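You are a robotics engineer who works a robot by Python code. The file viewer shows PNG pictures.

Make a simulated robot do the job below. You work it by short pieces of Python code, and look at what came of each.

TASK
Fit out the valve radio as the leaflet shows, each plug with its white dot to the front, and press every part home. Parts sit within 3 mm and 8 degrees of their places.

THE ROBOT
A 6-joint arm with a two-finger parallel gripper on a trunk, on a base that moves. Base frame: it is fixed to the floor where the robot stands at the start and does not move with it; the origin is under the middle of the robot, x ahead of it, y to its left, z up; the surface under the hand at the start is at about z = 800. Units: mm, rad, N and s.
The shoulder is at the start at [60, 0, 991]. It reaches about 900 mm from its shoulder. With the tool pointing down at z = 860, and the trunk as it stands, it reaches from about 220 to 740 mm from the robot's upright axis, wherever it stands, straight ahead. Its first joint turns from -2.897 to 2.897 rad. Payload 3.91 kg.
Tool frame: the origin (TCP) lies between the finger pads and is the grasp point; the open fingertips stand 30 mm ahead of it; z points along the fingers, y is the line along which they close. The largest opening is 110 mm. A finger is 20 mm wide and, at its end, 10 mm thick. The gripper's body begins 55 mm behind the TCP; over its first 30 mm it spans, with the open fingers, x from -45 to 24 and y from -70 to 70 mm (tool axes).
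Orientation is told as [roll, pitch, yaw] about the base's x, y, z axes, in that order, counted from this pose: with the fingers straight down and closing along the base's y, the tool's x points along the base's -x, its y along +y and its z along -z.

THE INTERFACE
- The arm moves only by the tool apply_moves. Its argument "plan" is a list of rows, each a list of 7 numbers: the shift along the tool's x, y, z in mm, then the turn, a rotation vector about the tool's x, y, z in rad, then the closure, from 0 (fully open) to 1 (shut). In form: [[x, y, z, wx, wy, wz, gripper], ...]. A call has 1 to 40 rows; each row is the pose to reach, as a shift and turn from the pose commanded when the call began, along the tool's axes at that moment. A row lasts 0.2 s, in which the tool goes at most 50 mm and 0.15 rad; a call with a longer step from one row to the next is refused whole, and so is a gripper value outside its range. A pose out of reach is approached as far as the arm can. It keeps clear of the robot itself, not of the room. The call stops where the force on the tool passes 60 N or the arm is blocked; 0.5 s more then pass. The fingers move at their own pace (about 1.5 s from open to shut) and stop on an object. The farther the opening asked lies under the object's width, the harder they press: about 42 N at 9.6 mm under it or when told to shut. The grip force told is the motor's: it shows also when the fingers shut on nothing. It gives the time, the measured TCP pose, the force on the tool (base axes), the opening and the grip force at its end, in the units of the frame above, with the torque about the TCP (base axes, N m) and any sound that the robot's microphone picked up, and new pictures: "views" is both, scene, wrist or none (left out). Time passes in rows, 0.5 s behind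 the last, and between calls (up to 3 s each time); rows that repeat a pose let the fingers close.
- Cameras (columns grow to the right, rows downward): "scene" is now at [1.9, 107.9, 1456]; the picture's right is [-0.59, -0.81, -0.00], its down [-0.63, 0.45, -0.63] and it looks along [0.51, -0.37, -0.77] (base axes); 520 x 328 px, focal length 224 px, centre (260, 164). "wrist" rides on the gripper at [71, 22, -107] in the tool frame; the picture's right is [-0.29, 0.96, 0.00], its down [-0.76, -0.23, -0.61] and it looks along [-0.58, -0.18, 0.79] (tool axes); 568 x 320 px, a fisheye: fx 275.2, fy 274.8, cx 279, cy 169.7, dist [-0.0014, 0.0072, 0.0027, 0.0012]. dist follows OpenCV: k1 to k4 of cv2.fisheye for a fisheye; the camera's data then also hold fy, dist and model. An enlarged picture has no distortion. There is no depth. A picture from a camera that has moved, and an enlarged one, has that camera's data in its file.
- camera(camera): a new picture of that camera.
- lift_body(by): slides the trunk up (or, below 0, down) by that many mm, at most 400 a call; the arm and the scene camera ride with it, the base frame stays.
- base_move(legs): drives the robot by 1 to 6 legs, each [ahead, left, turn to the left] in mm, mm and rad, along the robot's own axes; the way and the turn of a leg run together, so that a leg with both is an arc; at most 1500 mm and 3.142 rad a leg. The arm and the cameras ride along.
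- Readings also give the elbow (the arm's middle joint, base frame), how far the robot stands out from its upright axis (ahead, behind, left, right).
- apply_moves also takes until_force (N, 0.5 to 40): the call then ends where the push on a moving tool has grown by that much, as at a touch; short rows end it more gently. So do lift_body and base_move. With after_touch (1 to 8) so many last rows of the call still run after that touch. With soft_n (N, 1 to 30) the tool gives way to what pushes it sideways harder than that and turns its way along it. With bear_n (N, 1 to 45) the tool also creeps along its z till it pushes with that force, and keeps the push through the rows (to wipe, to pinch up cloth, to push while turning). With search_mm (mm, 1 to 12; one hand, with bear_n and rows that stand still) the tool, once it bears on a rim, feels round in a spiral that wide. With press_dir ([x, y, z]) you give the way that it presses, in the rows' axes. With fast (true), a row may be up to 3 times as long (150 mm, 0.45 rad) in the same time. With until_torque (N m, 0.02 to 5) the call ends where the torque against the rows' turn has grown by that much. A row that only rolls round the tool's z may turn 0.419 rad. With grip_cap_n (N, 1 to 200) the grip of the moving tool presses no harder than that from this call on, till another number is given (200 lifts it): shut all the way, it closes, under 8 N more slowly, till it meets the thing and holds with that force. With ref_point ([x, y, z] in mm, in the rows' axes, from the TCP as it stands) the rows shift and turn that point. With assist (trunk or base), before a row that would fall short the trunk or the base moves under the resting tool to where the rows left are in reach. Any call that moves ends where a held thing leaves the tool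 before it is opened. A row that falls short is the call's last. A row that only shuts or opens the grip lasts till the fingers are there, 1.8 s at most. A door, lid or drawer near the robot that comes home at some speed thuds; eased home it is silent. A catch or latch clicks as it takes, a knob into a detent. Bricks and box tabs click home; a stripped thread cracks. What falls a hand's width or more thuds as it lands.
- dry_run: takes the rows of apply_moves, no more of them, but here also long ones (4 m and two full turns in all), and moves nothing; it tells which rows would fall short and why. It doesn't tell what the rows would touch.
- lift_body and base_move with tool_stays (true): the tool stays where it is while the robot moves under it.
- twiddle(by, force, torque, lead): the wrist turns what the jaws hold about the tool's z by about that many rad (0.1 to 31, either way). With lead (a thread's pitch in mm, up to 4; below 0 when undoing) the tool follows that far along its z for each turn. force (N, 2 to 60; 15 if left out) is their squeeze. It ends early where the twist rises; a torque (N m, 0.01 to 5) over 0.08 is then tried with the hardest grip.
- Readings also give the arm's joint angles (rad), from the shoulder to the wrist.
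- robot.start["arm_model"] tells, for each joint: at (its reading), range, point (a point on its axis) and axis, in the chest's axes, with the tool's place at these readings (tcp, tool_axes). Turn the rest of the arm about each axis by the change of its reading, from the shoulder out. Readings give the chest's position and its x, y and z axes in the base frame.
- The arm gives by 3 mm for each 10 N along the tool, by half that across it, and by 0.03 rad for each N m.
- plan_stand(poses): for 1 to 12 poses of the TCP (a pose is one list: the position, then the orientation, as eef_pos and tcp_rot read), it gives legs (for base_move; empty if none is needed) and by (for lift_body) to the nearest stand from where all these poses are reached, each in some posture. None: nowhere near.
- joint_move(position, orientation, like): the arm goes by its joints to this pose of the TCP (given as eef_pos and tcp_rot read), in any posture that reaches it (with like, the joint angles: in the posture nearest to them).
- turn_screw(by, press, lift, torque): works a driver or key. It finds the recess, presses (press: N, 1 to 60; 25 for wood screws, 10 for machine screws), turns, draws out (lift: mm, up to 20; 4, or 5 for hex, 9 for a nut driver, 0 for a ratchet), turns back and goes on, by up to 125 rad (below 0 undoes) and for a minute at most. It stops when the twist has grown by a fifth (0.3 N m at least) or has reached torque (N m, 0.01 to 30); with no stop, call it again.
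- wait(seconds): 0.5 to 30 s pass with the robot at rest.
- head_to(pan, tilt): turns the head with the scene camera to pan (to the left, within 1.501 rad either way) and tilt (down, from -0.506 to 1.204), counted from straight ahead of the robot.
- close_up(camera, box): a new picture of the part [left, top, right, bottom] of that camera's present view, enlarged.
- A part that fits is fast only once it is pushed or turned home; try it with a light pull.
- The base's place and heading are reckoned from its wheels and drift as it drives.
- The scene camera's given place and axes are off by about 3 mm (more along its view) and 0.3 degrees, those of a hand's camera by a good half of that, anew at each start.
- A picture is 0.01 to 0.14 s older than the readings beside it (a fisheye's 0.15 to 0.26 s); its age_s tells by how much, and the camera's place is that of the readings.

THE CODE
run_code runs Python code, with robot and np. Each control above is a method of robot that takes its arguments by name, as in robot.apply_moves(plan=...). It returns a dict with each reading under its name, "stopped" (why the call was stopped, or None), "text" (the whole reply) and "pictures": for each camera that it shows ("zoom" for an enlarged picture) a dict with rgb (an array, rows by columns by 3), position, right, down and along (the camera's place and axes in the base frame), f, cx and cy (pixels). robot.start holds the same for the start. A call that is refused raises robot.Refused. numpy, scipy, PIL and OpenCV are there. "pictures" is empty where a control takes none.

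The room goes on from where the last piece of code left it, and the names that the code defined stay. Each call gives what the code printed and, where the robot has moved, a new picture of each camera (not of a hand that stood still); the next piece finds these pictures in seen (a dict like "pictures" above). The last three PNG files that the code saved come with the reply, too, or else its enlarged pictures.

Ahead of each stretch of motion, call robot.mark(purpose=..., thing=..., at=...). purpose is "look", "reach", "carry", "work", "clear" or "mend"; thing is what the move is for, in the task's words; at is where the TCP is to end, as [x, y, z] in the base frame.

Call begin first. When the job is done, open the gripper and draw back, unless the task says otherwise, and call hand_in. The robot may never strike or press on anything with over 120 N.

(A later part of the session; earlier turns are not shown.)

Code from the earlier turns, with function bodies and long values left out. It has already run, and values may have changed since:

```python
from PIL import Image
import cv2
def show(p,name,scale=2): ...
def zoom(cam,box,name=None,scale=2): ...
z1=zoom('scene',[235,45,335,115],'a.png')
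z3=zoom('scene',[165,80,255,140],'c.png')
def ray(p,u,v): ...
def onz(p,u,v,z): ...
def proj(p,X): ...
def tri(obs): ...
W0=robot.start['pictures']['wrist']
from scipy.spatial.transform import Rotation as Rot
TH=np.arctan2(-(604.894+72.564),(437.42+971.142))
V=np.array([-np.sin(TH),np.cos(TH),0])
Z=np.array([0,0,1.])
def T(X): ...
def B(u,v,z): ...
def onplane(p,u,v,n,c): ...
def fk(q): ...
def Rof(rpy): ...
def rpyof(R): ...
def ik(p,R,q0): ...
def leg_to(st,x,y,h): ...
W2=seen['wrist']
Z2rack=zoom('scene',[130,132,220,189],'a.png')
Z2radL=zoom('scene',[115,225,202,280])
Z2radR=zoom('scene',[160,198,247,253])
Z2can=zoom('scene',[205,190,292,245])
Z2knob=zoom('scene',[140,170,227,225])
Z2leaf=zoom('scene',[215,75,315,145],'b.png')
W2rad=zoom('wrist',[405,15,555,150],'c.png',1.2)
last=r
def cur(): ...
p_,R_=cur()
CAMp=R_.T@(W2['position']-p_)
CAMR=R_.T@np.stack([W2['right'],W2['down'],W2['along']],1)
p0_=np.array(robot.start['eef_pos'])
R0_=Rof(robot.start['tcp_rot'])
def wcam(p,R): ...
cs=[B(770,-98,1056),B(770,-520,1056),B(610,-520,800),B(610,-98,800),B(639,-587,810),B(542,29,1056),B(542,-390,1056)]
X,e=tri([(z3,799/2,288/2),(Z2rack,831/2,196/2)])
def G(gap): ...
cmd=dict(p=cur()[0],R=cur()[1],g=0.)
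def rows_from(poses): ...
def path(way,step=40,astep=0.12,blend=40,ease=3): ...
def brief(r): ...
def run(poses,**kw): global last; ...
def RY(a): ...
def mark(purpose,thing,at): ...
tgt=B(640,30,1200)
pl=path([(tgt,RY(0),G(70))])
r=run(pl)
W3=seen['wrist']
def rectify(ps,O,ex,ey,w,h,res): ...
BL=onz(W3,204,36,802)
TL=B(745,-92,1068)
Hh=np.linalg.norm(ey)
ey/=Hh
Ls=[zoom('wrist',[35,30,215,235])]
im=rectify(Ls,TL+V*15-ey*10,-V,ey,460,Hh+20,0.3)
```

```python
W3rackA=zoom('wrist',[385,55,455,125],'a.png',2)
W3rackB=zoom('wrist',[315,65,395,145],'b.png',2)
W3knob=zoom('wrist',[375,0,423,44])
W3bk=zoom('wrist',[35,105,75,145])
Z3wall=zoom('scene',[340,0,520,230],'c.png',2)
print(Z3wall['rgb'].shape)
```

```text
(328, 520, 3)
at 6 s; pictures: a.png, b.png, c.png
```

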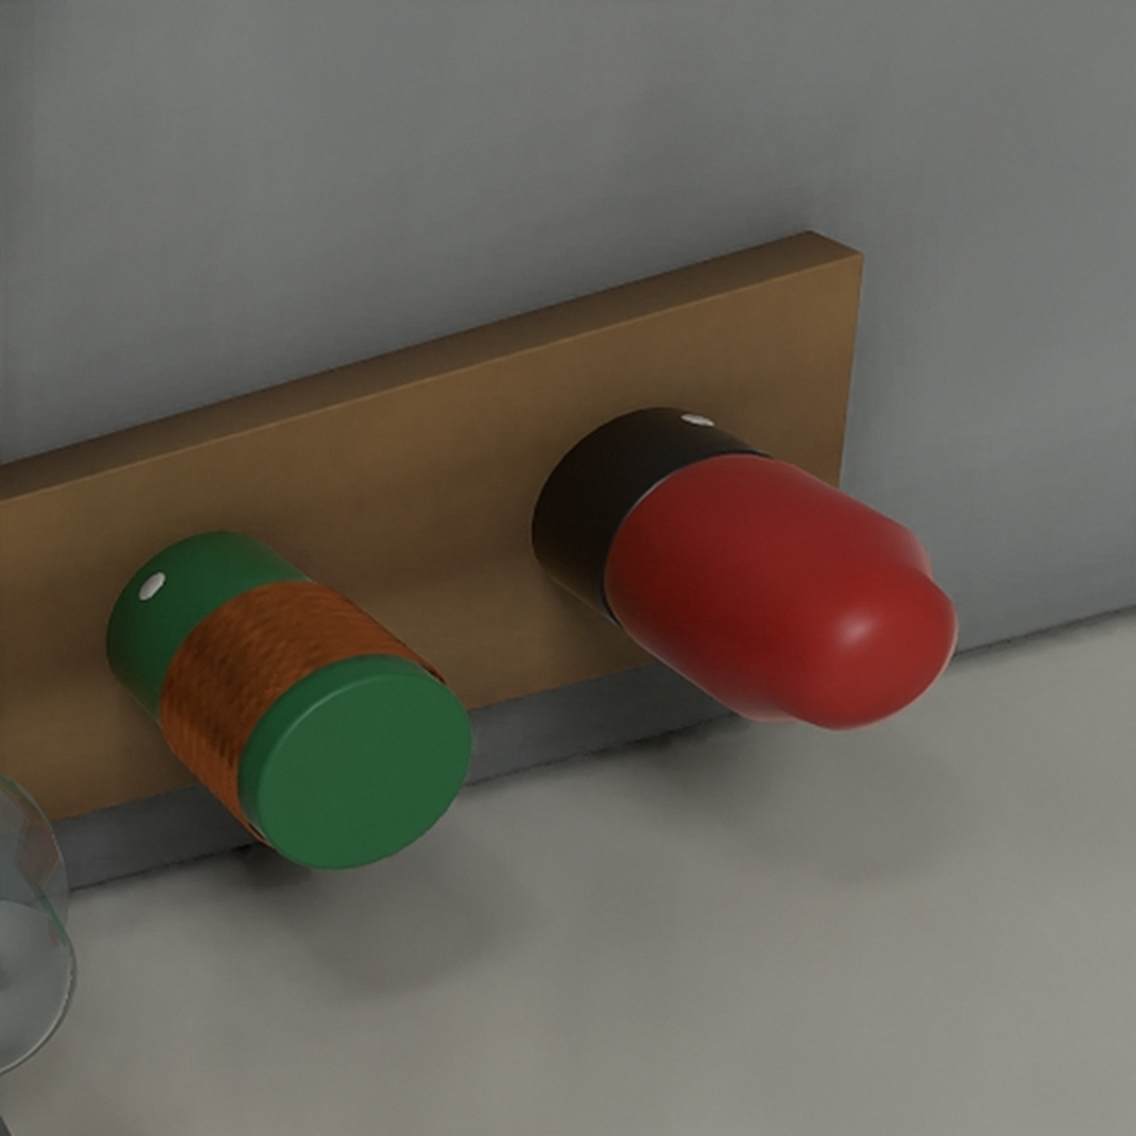

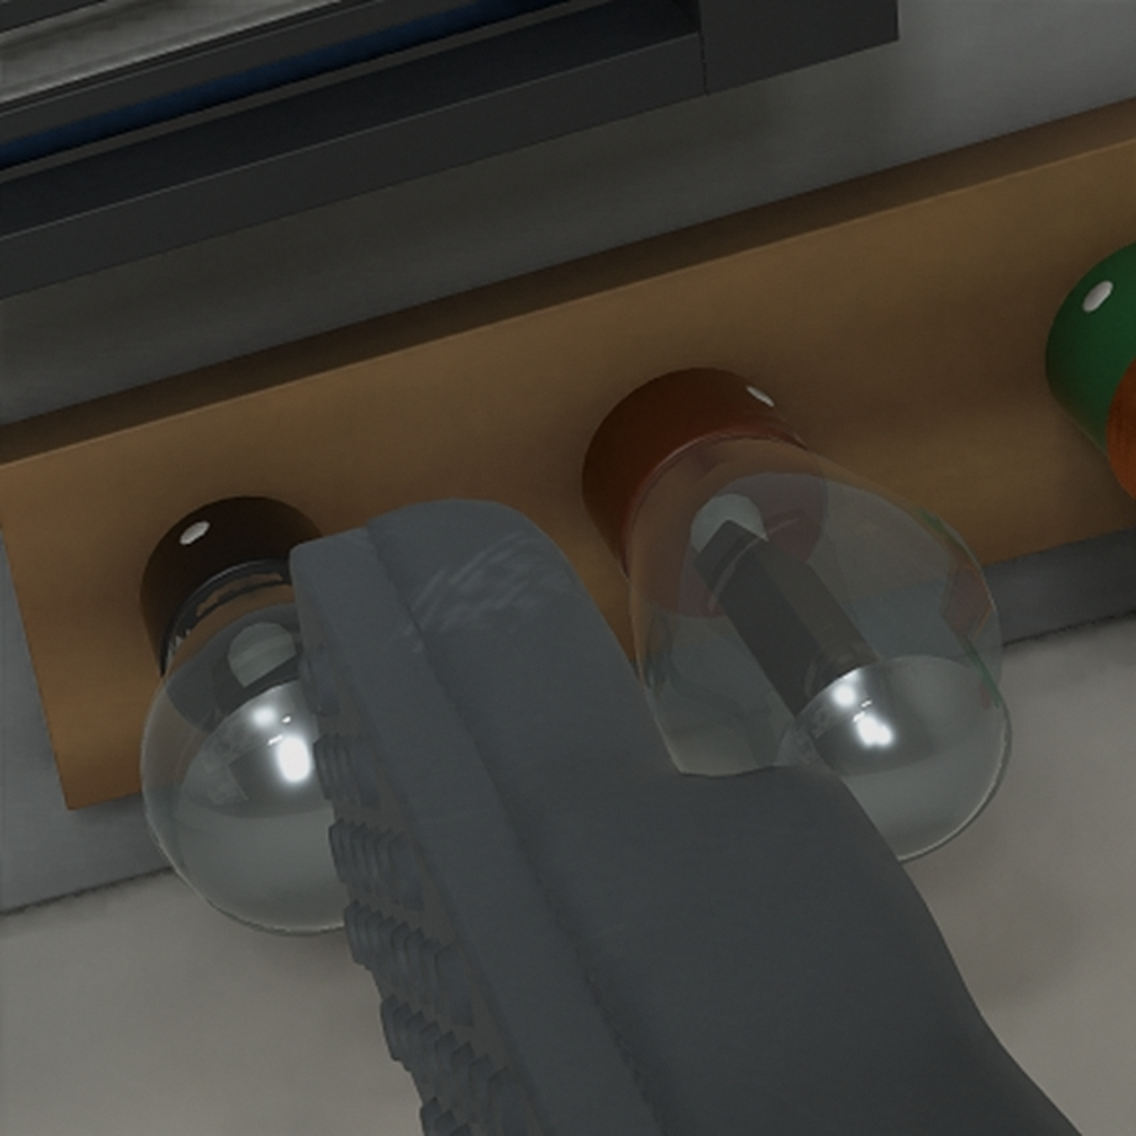

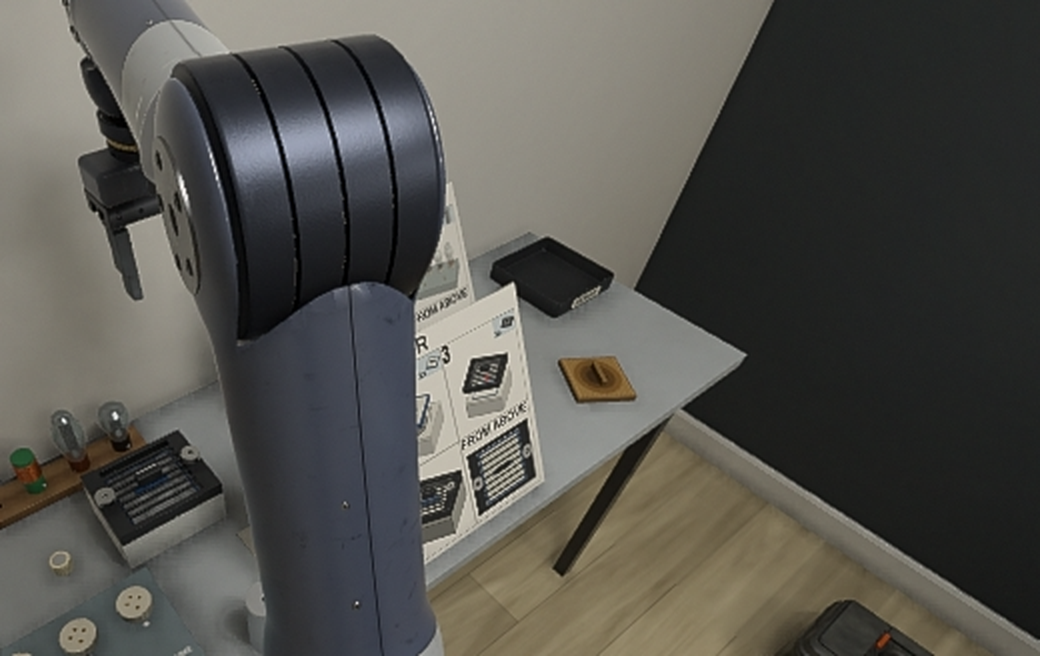

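```python
f1=onz(Z3wall,680/2,437/2,0);f2=onz(Z3wall,1000/2,648/2,0);print(T(f1),T(f2))
d=f1-f2;n=np.cross(d,Z);n/=np.linalg.norm(n)
for off in (0,15):
  for px in [(773,1),(636,289)]: print(T(onplane(Z3wall,px[0]/2,px[1]/2,n,n@(f1-V*off))))
print('back edge',T(onz(W3rackA,1130/2,606/2,800)),T(onz(W3rackB,2,913/2,800)))
def t2(name,*obs):
    X,e=tri([(p,u/2,v/2) for p,u,v in obs]);print(name,T(X),e);return X
t2('red dot',(Z2rack,241,557),(W3rackA,697,420))
t2('green dot',(Z2rack,473,440),(W3rackA,151,586))
t2('tall dot',(Z2rack,598,377),(W3rackB,760,396))
t2('globe dot',(Z2rack,811,282),(W3rackB,194,532))
t2('green top',(Z2rack,380,323),(W3rackA,362,768))
t2('rackFL',(Z2rack,190,639),(W3rackA,863,254))
t2('rackBR',(Z2rack,831,196),(W3rackB,68,809))
t2('box',(Z2rack,616,406),(W3rackB,899,39))
for z in (798,800,802): print(T(onz(W3rackA,810/2,231/2,z)))
for z in (818,820,822): print(T(onz(W3rackA,863/2,254/2,z)))
Zh=zoom('scene',[160,10,240,115],'a.png',2)
```

```text
[  504.136 -1581.24      0.   ] [ -401.966 -1588.419     0.   ]
[  851.278 -1578.489  1118.104]
[  847.683 -1578.518   376.71 ]
[  857.24  -1593.442  1114.533]
[  853.616 -1593.47    367.098]
back edge [854.922 386.731 800.   ] [857.677  42.569 800.   ]
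red dot [788.142 299.376 826.217] [0.33, 0.33]
green dot [790.033 215.438 825.916] [0.24, 0.24]
tall dot [790.862 167.65  825.93 ] [0.56, 0.56]
globe dot [788.042  84.013 824.18 ] [0.9, 0.9]
green top [799.508 224.411 887.76 ] [0.02, 0.02]
rackFL [772.05  325.67  818.677] [0.13, 0.13]
rackBR [831.962  55.735 815.917] [1.61, 1.61]
box [725.545 174.717 880.443] [0.66, 0.66]
[774.148 328.385 798.   ]
[773.354 327.313 800.   ]
[772.56  326.242 802.   ]
[772.221 325.923 818.   ]
[771.402 324.818 820.   ]
[770.583 323.713 822.   ]
at 6 s; pictures: a.png
```

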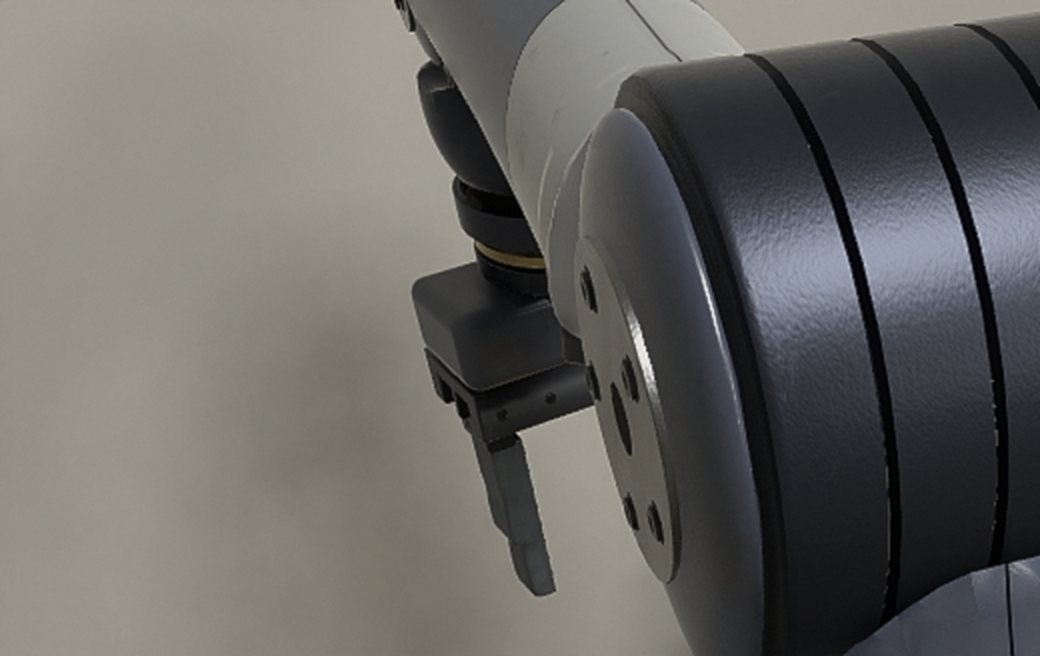

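```python
def circ(c,r,ax=Z,n=90):
    ax=np.array(ax,float);e1=np.cross(V,ax);e1/=np.linalg.norm(e1);e2=np.cross(ax,e1)
    a=np.linspace(0,2*np.pi,n)[:,None];return np.array(c)+r*(np.cos(a)*e1+np.sin(a)*e2)
def overlay(p,curves,name=None,scale=2,pts=(),col=(0,255,255)):
    im=cv2.resize(p['rgb'],None,fx=scale,fy=scale,interpolation=cv2.INTER_CUBIC)
    for c in curves:
        uv=proj(p,c)*scale-.5
        cv2.polylines(im,[np.round(uv*16).astype(np.int32)],False,col,1,cv2.LINE_AA,4)
    for X in pts:
        uv=proj(p,X)[0]*scale-.5
        cv2.drawMarker(im,(int(round(uv[0])),int(round(uv[1]))),(255,0,255),cv2.MARKER_CROSS,12,1)
    if name: Image.fromarray(im).save(name)
    return im
def fitcirc(P):
    P=np.array(P)[:,:2];A=np.c_[2*P,np.ones(len(P))];s=np.linalg.lstsq(A,(P**2).sum(1),rcond=None)[0]
    r=np.sqrt(s[2]+s[0]**2+s[1]**2);return s[:2],r,np.std(np.linalg.norm(P-s[:2],axis=1))
def cfit(p,px,z,sc=2): return fitcirc([T(onz(p,u/sc,v/sc,z)) for u,v in px])
print('green base',cfit(W3rackA,[(107,632),(122,585),(160,546),(220,531),(250,538),(112,660)],818))
print('green top',cfit(W3rackA,[(472,742),(440,820),(335,867),(270,840),(255,795),(300,705),(390,671),(450,692)],888))
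print('red base',cfit(W3rackA,[(532,530),(548,475),(600,423),(660,407),(700,412),(541,565)],818))
print('tall base',cfit(W3rackB,[(582,480),(600,420),(650,378),(700,368),(750,380),(590,515)],818))
print('globe base',cfit(W3rackB,[(140,595),(155,545),(200,506),(245,497),(295,512),(318,535)],818))
t2('globe c',(Z2rack,749,164),(W3rackB,305,770))
t2('globe c',(Z2rack,749,164),(z3,708,204))
t2('tall dome',(Z2rack,540,178),(W3rackB,895,745))
t2('tall dome',(Z2rack,540,178),(z3,520,149))
t2('red dome',(Z2rack,178,419),(W3rackA,862,642))
p_,R_=cmd['p'],cur()[1];p_=W3['position']-R_@np.array([71,22,-107.])
for px in [(293,548),(370,520),(530,520),(570,570),(680,770),(810,775),(900,865),(1000,1050),(480,1130)]:
    X=onplane(W3rackB,px[0]/2,px[1]/2,R_[:,0],R_[:,0]@p_+10);print(px,R_.T@(X-p_))
```

```text
green base (array([800.412, 224.667]), np.float64(13.76871113458081), np.float64(0.10451229915501381))
green top (array([799.899, 224.413]), np.float64(15.432954588228789), np.float64(0.37013917898736))
red base (array([801.739, 293.53 ]), np.float64(14.98641060510252), np.float64(0.20071839478374254))
tall base (array([801.791, 157.589]), np.float64(14.711506347013334), np.float64(0.147261855710521))
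globe base (array([801.893,  89.4  ]), np.float64(14.492820165228908), np.float64(0.08084228577777228))
globe c [802.198  89.085 879.62 ] [0.97, 0.97]
globe c [790.618  91.165 890.074] [0.17, 0.17]
tall dome [799.72  158.442 918.023] [0.82, 0.82]
tall dome [797.836 158.613 918.276] [0.73, 0.73]
red dome [800.857 293.695 886.449] [0.41, 0.41]
(293, 548) [10.    34.981 23.482]
(370, 520) [10.    38.26  24.084]
(530, 520) [10.    43.86  20.109]
(570, 570) [10.    44.207 14.954]
(680, 770) [10.    43.942 -1.941]
(810, 775) [10.    47.596 -4.46 ]
(900, 865) [ 10.     48.423 -11.31 ]
(1000, 1050) [ 10.     47.825 -22.457]
(480, 1130) [ 10.     33.113 -20.099]
at 6 s; pictures: none, as the robot has not moved
```

```python
show(Z2radL,'a.png',2);show(Z2radR,'b.png',2);show(W2rad['rgb'][330:568,110:460],'c.png',4)
```

```text
at 6 s; pictures: a.png, b.png, c.png
```

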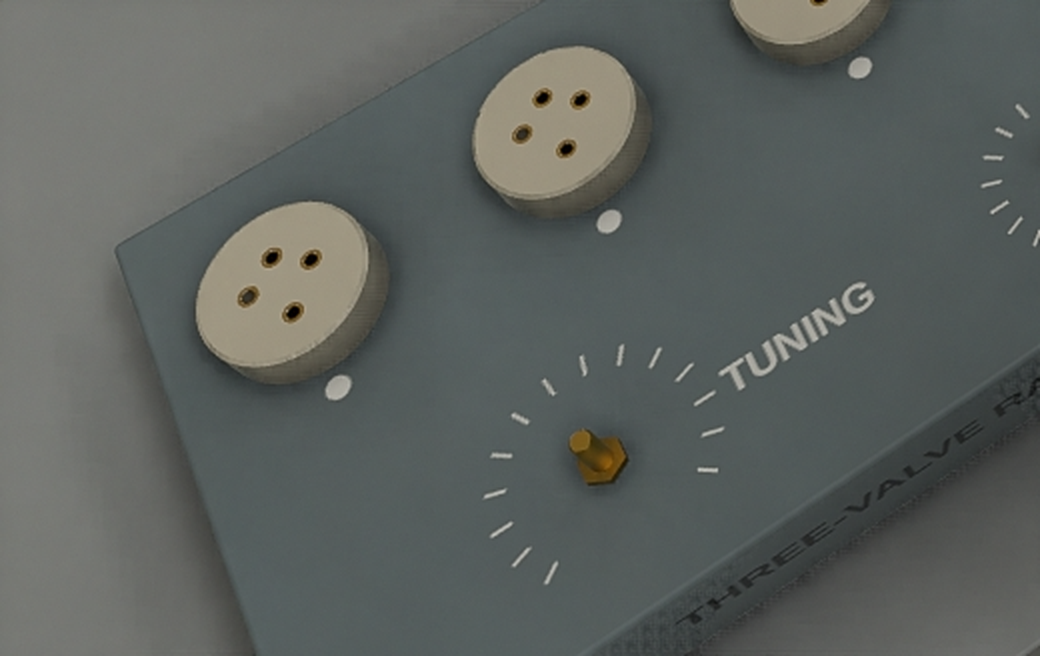

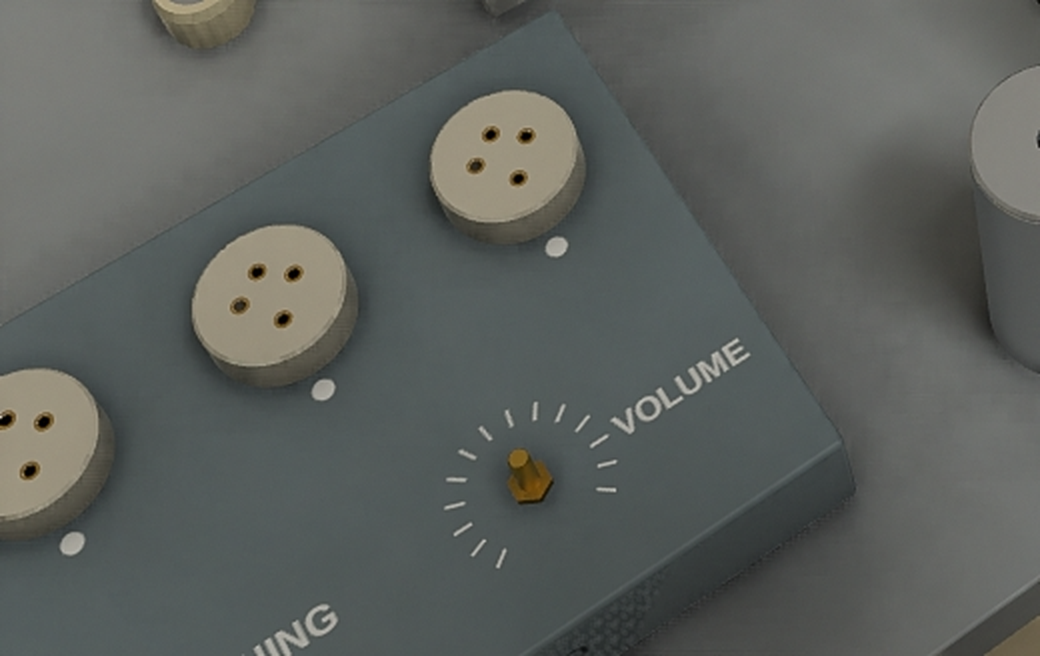

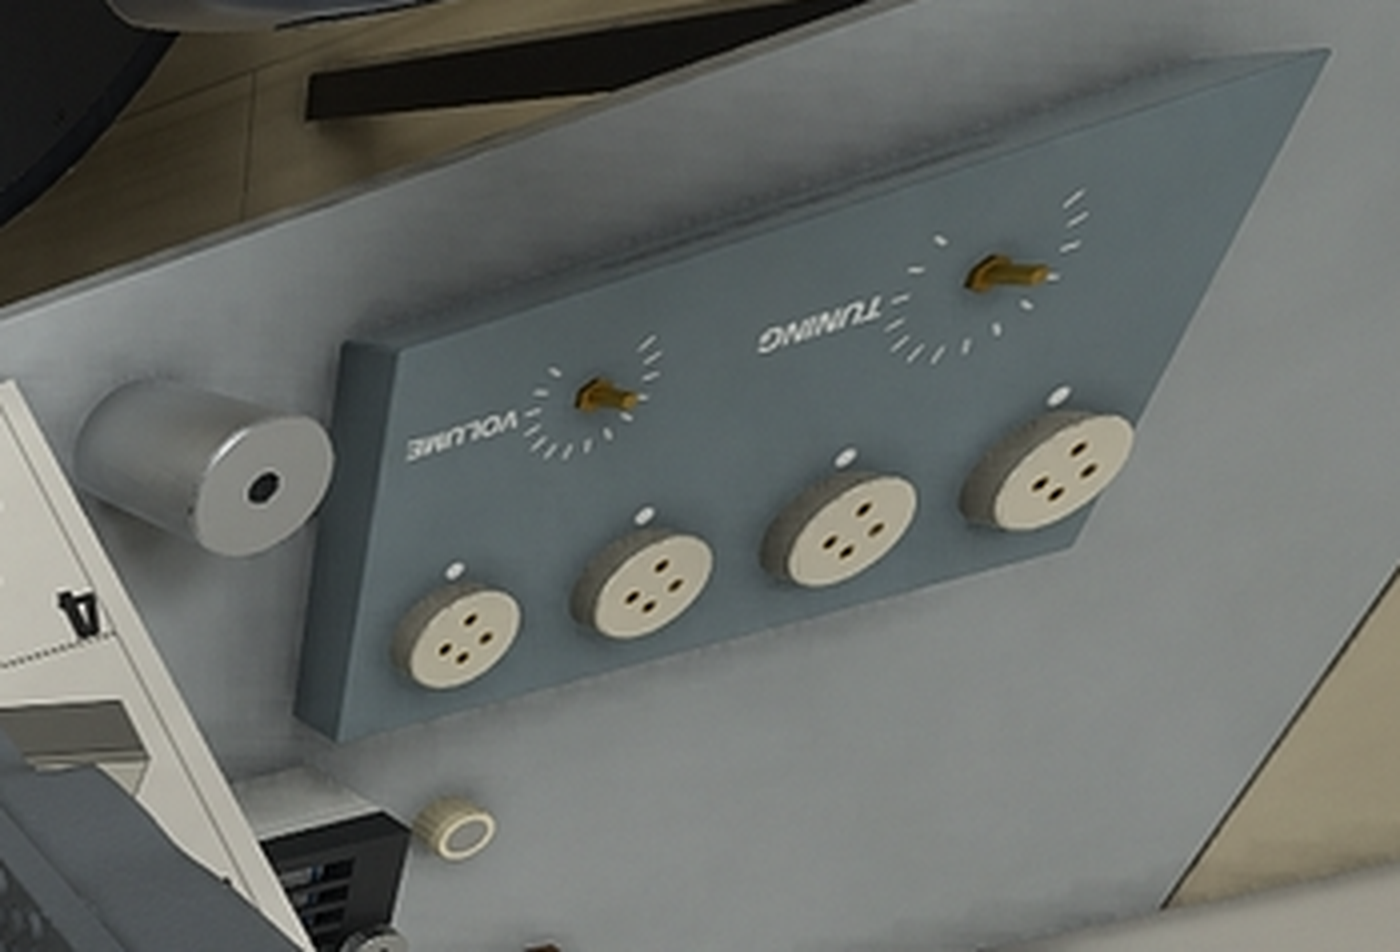

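```python
def w2(u,v): return (W2rad,(110+u/4)*2,(330+v/4)*2)
HS={1:[(Z2radL,293,312),(Z2radL,248,297),(Z2radL,272,258),(Z2radL,311,259)],
2:[(Z2radL,566,149),(Z2radL,522,134),(Z2radL,542,98),(Z2radL,580,100)],
3:[(Z2radR,283,319),(Z2radR,239,306),(Z2radR,257,272),(Z2radR,294,273)],
4:[(Z2radR,518,179),(Z2radR,476,166),(Z2radR,490,134),(Z2radR,526,136)]}
HW={1:[(1078,449),(1088,471),(1056,494),(1040,484)],2:[(863,510),(876,530),(847,552),(830,543)],3:[(661,566),(675,585),(649,607),(632,597)],4:[(470,620),(486,638),(462,659),(444,650)]}
for k in HS:
    for a,b in zip(HS[k],HW[k]): t2('s%d'%k,a,w2(*b))
for k in HS: print(k,[T(onz(a[0],a[1]/2,a[2]/2,856)).round(1)[:2].tolist() for a in HS[k]])
t2('dot1',(Z2radL,338,387),w2(1058,396));t2('dot4',(Z2radR,556,247),w2(455,570))
t2('tun',(Z2radL,580,440),w2(1038,275));t2('vol',(Z2radR,518,458),w2(629,401))
t2('FR',(Z2radR,843,440),w2(398,351));t2('BR',(Z2radR,556,10),w2(338,744));t2('BL',(Z2radL,115,249),w2(1072,546))
print(cfit(Z2radL,[(196,310),(225,240),(310,201),(360,230),(368,265),(330,338),(255,368),(210,350)],855))
show(Z2can,'a.png',2);show(Z2knob,'b.png',2);show(W3knob,'c.png',1)
```

```text
s1 [520.742 417.507 853.256] [1.72, 1.72]
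s1 [531.571 425.65  853.249] [1.63, 1.63]
s1 [537.791 417.425 853.592] [1.61, 1.61]
s1 [531.423 409.336 853.552] [1.69, 1.69]
s2 [521.012 345.161 853.056] [1.22, 1.22]
s2 [531.514 353.041 853.673] [1.34, 1.34]
s2 [537.966 345.049 853.784] [1.31, 1.31]
s2 [531.667 337.036 853.446] [1.17, 1.17]
s3 [520.704 272.435 853.449] [1.04, 1.04]
s3 [531.469 280.679 853.461] [1.12, 1.12]
s3 [538.022 272.431 853.913] [0.84, 0.84]
s3 [531.265 264.195 853.96 ] [1.07, 1.07]
s4 [520.812 200.116 853.365] [0.56, 0.56]
s4 [531.224 208.008 854.114] [0.61, 0.61]
s4 [538.29  200.033 853.965] [0.5, 0.5]
s4 [531.703 191.872 853.556] [0.51, 0.51]
1 [[521.1, 417.1], [531.8, 425.2], [538.2, 417.1], [531.9, 409.0]]
2 [[520.7, 344.9], [531.7, 352.8], [538.2, 344.9], [531.5, 336.8]]
3 [[520.4, 272.4], [531.3, 280.6], [537.8, 272.4], [531.3, 264.2]]
4 [[519.9, 200.3], [530.8, 208.1], [537.6, 200.2], [530.9, 192.1]]
dot1 [503.515 417.764 837.942] [1.72, 1.72]
dot4 [503.172 200.148 838.751] [0.69, 0.69]
tun [445.396 369.446 855.786] [1.69, 1.69]
vol [445.391 238.381 856.149] [0.86, 0.86]
FR [406.277 163.256 835.676] [0.74, 0.74]
BR [573.902 163.073 839.187] [0.09, 0.09]
BL [574.356 453.972 837.83 ] [1.78, 1.78]
(array([530.743, 417.224]), np.float64(21.297854706861372), np.float64(0.35468407094307924))
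at 6 s; pictures: a.png, b.png, c.png
```

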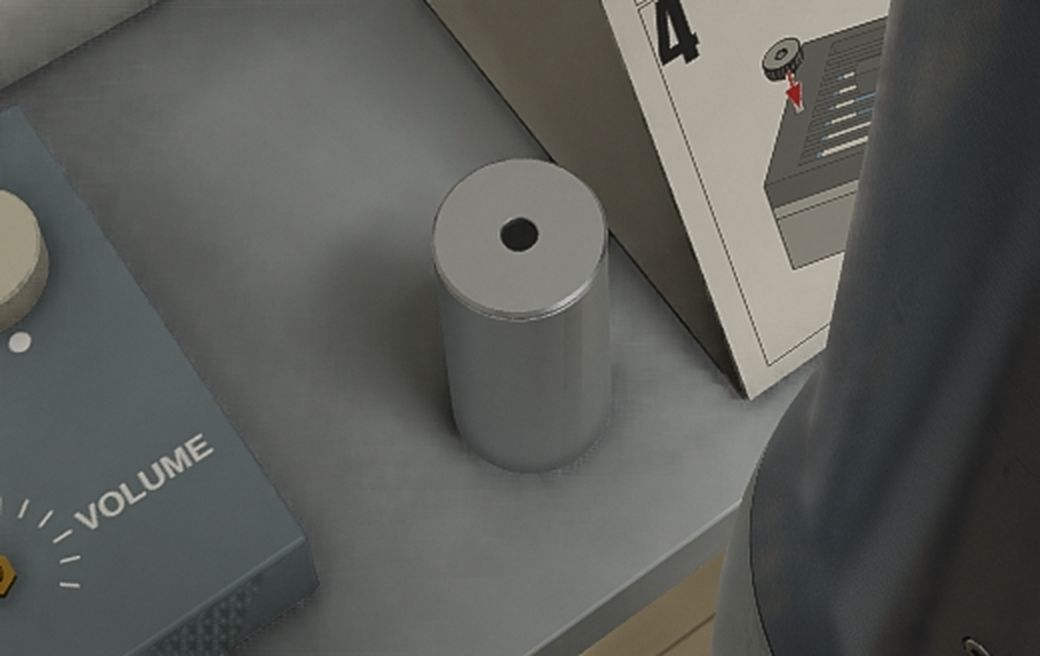

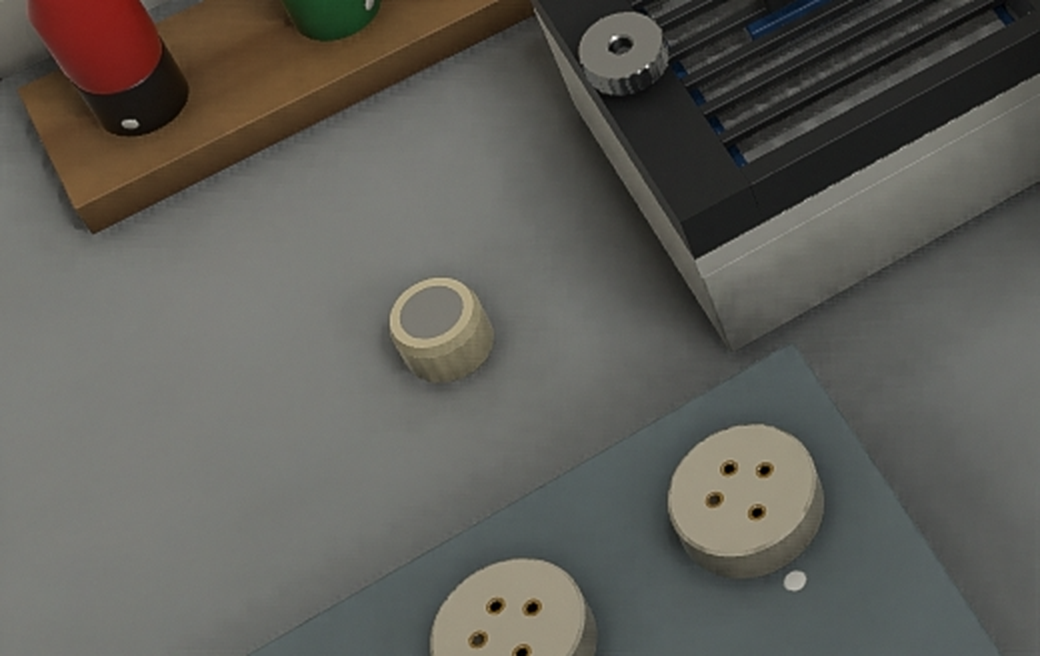

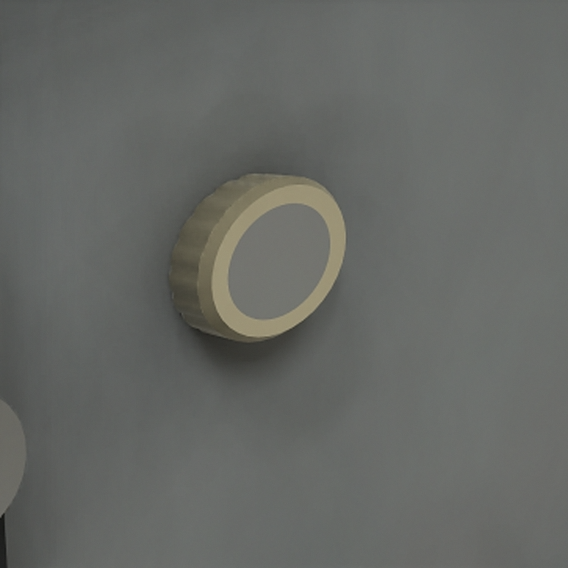

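```python
t2('can',(Z2can,519,234),w2(263,487));t2('cream',(Z2knob,431,312),(W3knob,279*2,261*2))
LEAN=0.2
def RL(a,l=None): return Rof([0,-(LEAN if l is None else l),TH+a])
print(T(RL(0)[:,2]))
tgt=B(800,224.5,935)
pl=path([(B(790,224.5,1030),RL(.1),G(52)),(tgt,RL(.1),G(50))],blend=70)
print(robot.dry_run(plan=rows_from(pl+[(B(800,224.5,880),RL(.1),.5)]))['text'])
mark('reach','green coil plug',tgt)
r=run(pl)
```

```text
can [417.933  81.029 900.947] [0.3, 0.3]
cream [663.8   247.901 821.571] [0.29, 0.29]
[ 0.199 -0.    -0.98 ]
every row is in reach
t 9.7 T [801.258 220.144 938.5  ] rot [-0.002 -0.197  0.097] F [-0.383  1.258 -0.1  ] tq [0.018 0.009 0.01 ] gap 50.6 gf 0.1 stop None
   >> joints allow a turn about the tool's z of: [2.967, -2.967]
at 10 s; pictures: scene, wrist
```

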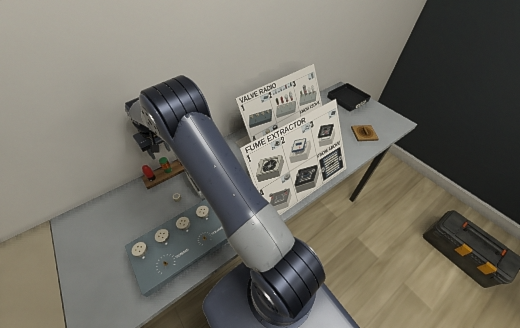

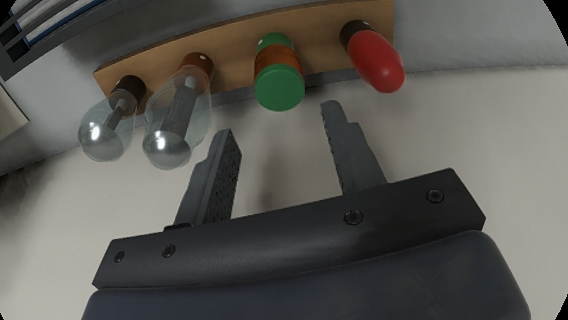

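```python
print(r['text'])
W4=seen['wrist']
def toolpose(w):
    R=np.stack([w['right'],w['down'],w['along']],1)@CAMR.T
    u,s,vt=np.linalg.svd(R);R=u@vt
    return w['position']-R@np.array([71,22,-107.]),R
p_,R_=toolpose(W4);print(T(p_),rpyof(R_)-[0,0,TH])
r2=robot.camera(camera='wrist');print(r2['text'],r2.keys(),r2['pictures']['wrist']['position'],W4['position'])
W4g=zoom('wrist',[235,26,323,116],'a.png',2)
W4r=zoom('wrist',[328,12,416,100],'b.png',2)
W4t=zoom('wrist',[72,45,222,175],'c.png',2)
```

```text
time_s: 9.7
eef_pos: [817.5, -148.9, 938.5]
tcp_rot: [-0.002, -0.197, -0.351]
ft_force: [0.2, 1.3, -0.1]
torque: [0.02, 0.0, 0.01]
finger_gap: 50.6
gripper_force: 0.1
joint angles: [-0.129, 1.025, 0.0, 0.97, -0.009, 0.949, 0.026]
elbow: [501.5, -38.0, 1306.5]
joints allow a turn about the tool's z of: [2.967, -2.967]
trunk travel left (down, up): [-531.0, 59.0]
robot x, y, heading: [166.3, 80.7, -0.455]
stands out: [720.0, 296.0, 296.0, 296.0]
chest position: [169.5, 83.8, 1090.8]
chest axes: [[0.8961, -0.4438, -0.0012], [0.4438, 0.8961, -0.0006], [0.0013, 0.0, 1.0]]
head pan, tilt: [-0.625, 0.885]
[802.163 221.358 939.131] [-0.002 -0.196  0.096]
taken dict_keys(['stopped', 'text', 'taken', 'pictures']) [ 741.6  -96.1 1030.2] [ 741.6  -96.1 1030.2]
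at 10 s; pictures: a.png, b.png, c.png
```

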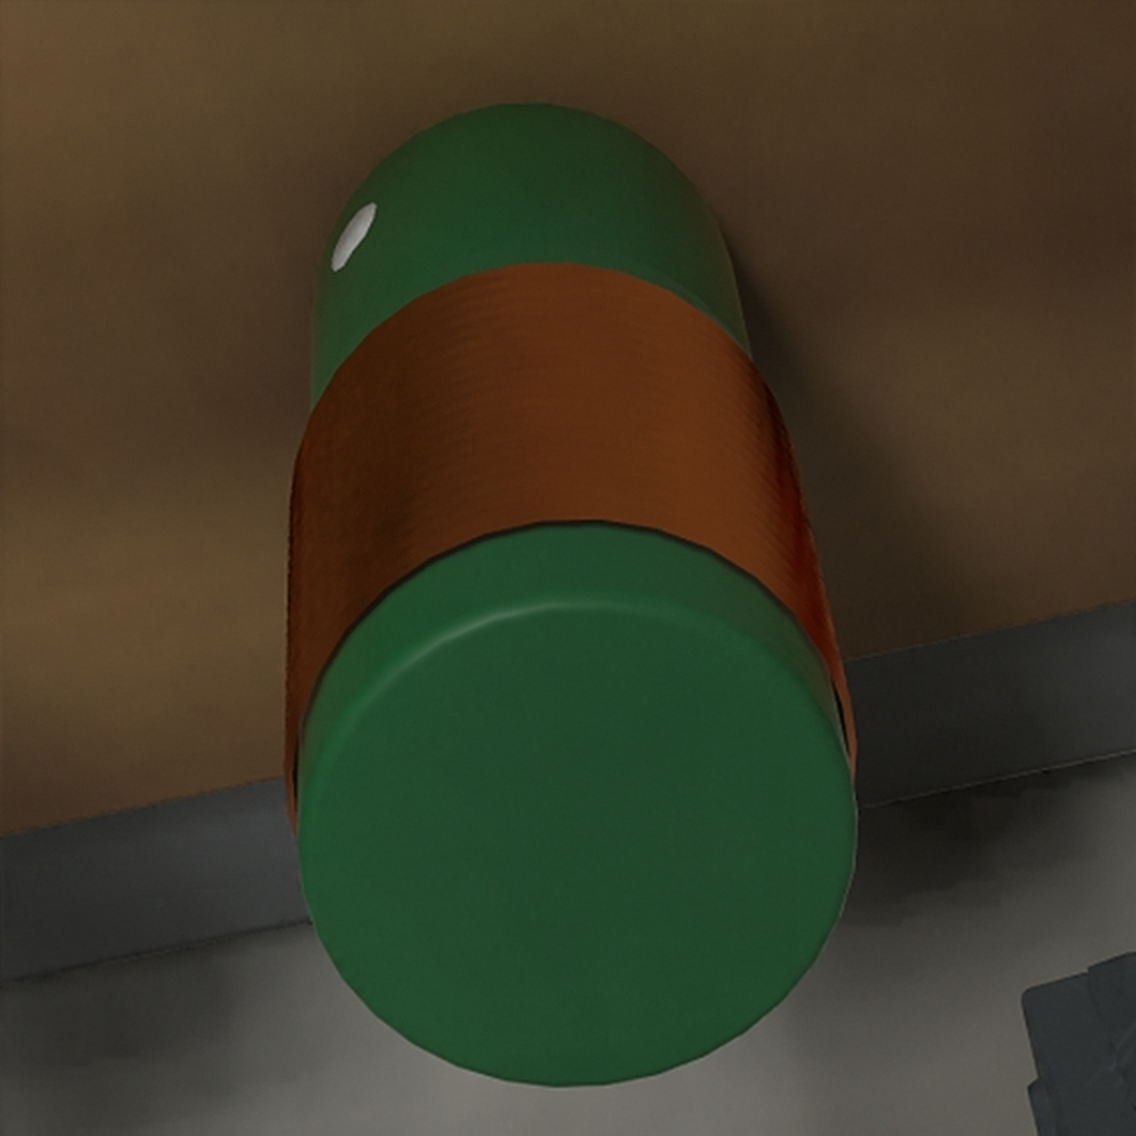

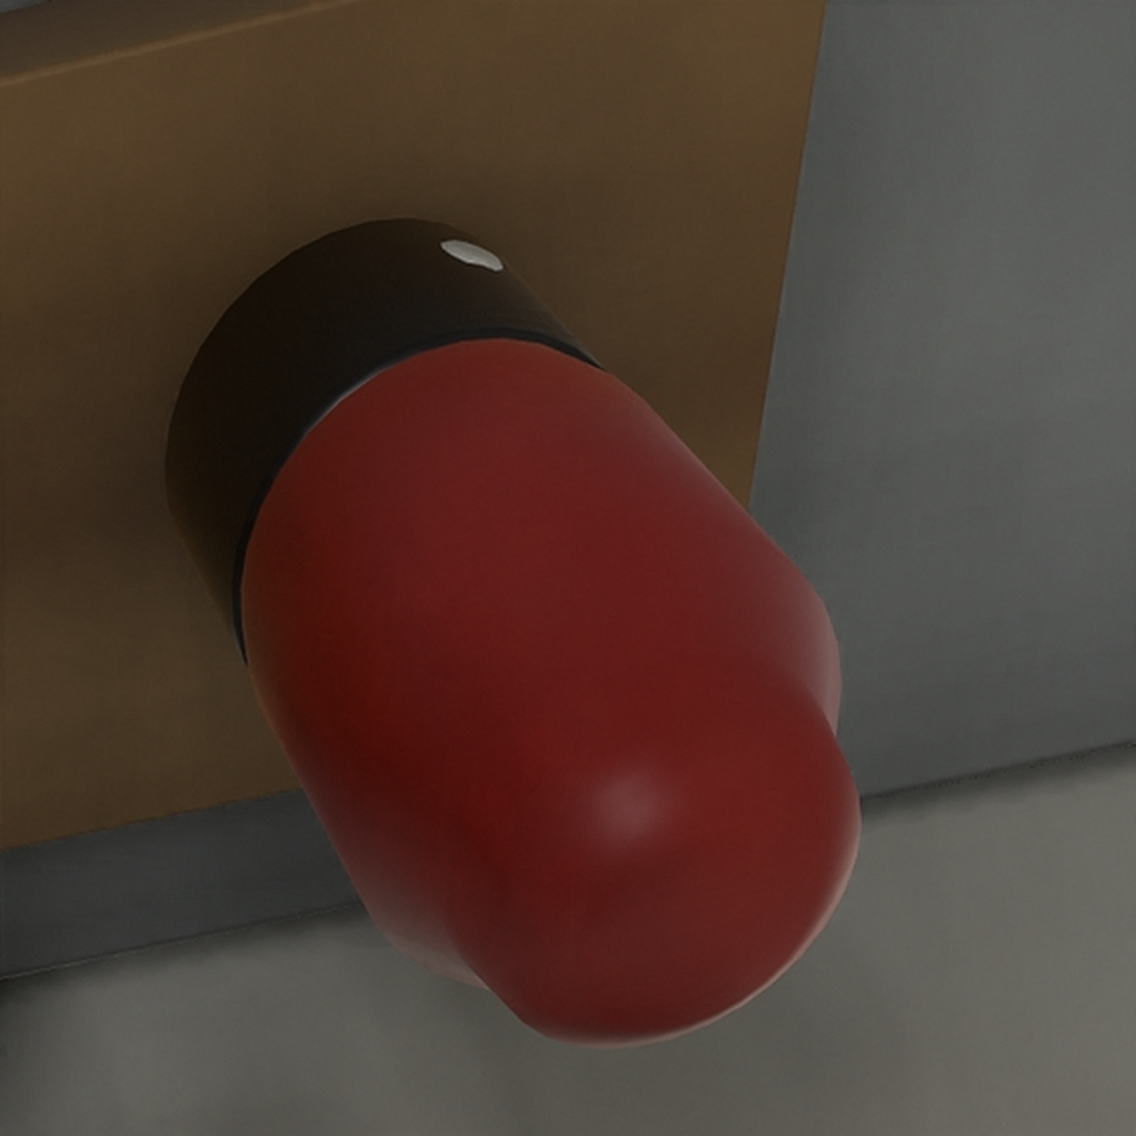

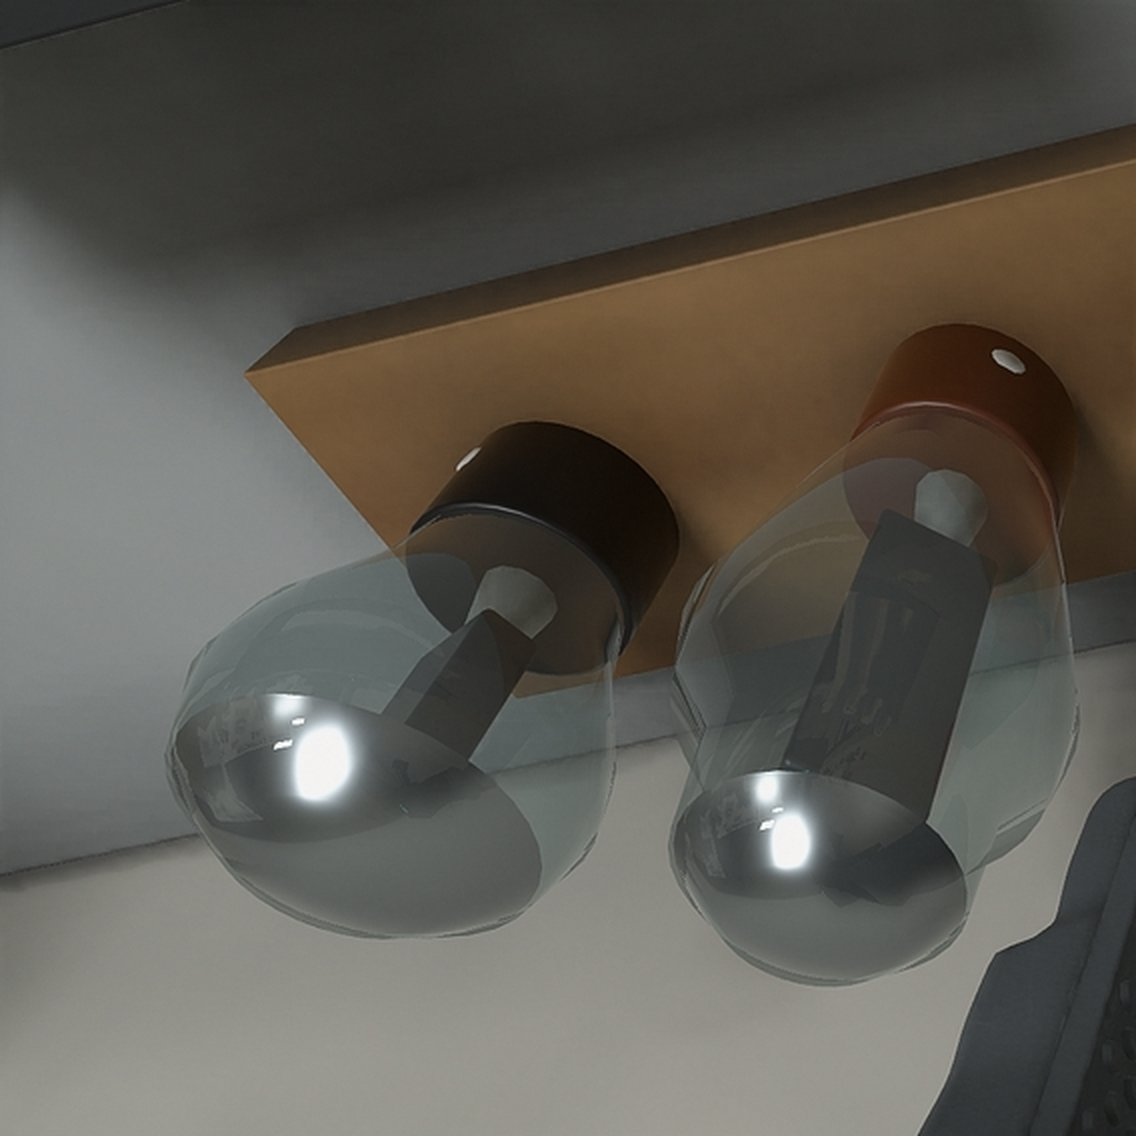

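```python
p_,R_=cur();print(R_.T@(W4['position']-p_))
t2('red dot',(W4r,471,255),(W3rackA,697,420))
t2('green dot',(W4g,353,236),(W3rackA,151,586))
t2('tall dot',(W4t,1008,361),(W3rackB,760,396))
t2('globe dot',(W4t,468,459),(W3rackB,194,532))
t2('rackBR',(W4t,524,699),(W3rackB,68,809))
gb=[(528,102),(450,117),(385,165),(340,228),(318,290),(610,120),(675,168),(720,232)]
gt=[(858,830),(845,915),(790,1000),(700,1062),(575,1087),(450,1063),(360,1002),(308,910),(298,830),(575,604),(420,650),(730,650)]
gw=[(545,262),(440,287),(360,343),(308,420),(650,283),(730,338),(778,405)]
for z in(817,818,819): print('green base',z,cfit(W4g,gb,z))
for z in(885,886,887,888): print('green top',z,cfit(W4g,gt,z))
for z in(844,846,848): print('green wind',z,cfit(W4g,gw,z))
print('red base',cfit(W4r,[(400,218),(330,234),(260,277),(205,340),(172,412),(165,465),(450,225)],818))
print('tall base',cfit(W4t,[(965,323),(925,330),(895,355),(1020,337),(1062,377),(1080,425)],818))
print('globe base',cfit(W4t,[(540,421),(500,431),(600,436),(655,478),(678,530)],818))
def axprof(p,px,c,sc=2):
    # nearest approach of silhouette rays to the vertical axis through c
    out=[]
    for u,v in px:
        o,d=ray(p,u/sc,v/sc);o2=o[:2]-c[:2];t=-(o2@d[:2])/(d[:2]@d[:2]);X=o+t*d
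        out.append((round(X[2],1),round(np.linalg.norm(X[:2]-c[:2]),1)))
    return out
cs=[]
for z,rr in [(818,14.7),(842,14.7),(870,21),(880,22),(890,19.5),(898,12)]: cs.append(circ(B(801.9,89.4,z),rr))
for z,rr in [(818,14.7),(842,14.7),(886,22),(894,22),(908,14),(918,13.5),(928,8)]: cs.append(circ(B(801.8,157.6,z),rr))
for z,rr in [(818,15),(840,15),(850,16),(872,16),(882,12),(888,11),(895,6)]: cs.append(circ(B(801.7,293.5,z),rr))
overlay(W4t,cs,'a.png');overlay(Z2rack,cs,'b.png',3);overlay(W4r,cs,'c.png',1.5);
```

```text
[  69.749   23.269 -107.476]
red dot [787.298 299.524 825.718] [0.79, 0.79]
green dot [789.565 215.818 825.438] [0.8, 0.8]
tall dot [790.276 168.074 826.128] [0.83, 0.83]
globe dot [786.74   84.665 826.384] [0.82, 0.82]
rackBR [831.592  57.006 817.521] [0.52, 0.52]
green base 817 (array([800.601, 225.699]), np.float64(14.762564499694893), np.float64(0.11575897699404655))
green base 818 (array([800.176, 225.741]), np.float64(14.693321701832954), np.float64(0.11521601743961785))
green base 819 (array([799.75 , 225.784]), np.float64(14.624078903989114), np.float64(0.1146730578852025))
green top 885 (array([801.075, 225.516]), np.float64(15.338843421976833), np.float64(0.24711249512623337))
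green top 886 (array([800.447, 225.58 ]), np.float64(15.233204004460447), np.float64(0.24541061843803494))
green top 887 (array([799.82 , 225.644]), np.float64(15.127564586942281), np.float64(0.24370874174980883))
green top 888 (array([799.192, 225.708]), np.float64(15.021925169446032), np.float64(0.24200686506161903))
green wind 844 (array([801.888, 225.415]), np.float64(16.631576306180754), np.float64(0.0313757983033251))
green wind 846 (array([800.9  , 225.516]), np.float64(16.45293424057844), np.float64(0.031038786506402346))
green wind 848 (array([799.913, 225.617]), np.float64(16.274292174981813), np.float64(0.03070177470931759))
red base (array([800.587, 293.813]), np.float64(15.156554464877662), np.float64(0.03335108634708501))
tall base (array([800.05 , 158.347]), np.float64(14.624363403967404), np.float64(0.08742507004600988))
globe base (array([799.961,  90.168]), np.float64(14.34319450153668), np.float64(0.036941882644062944))
at 10 s; pictures: a.png, b.png, c.png
```

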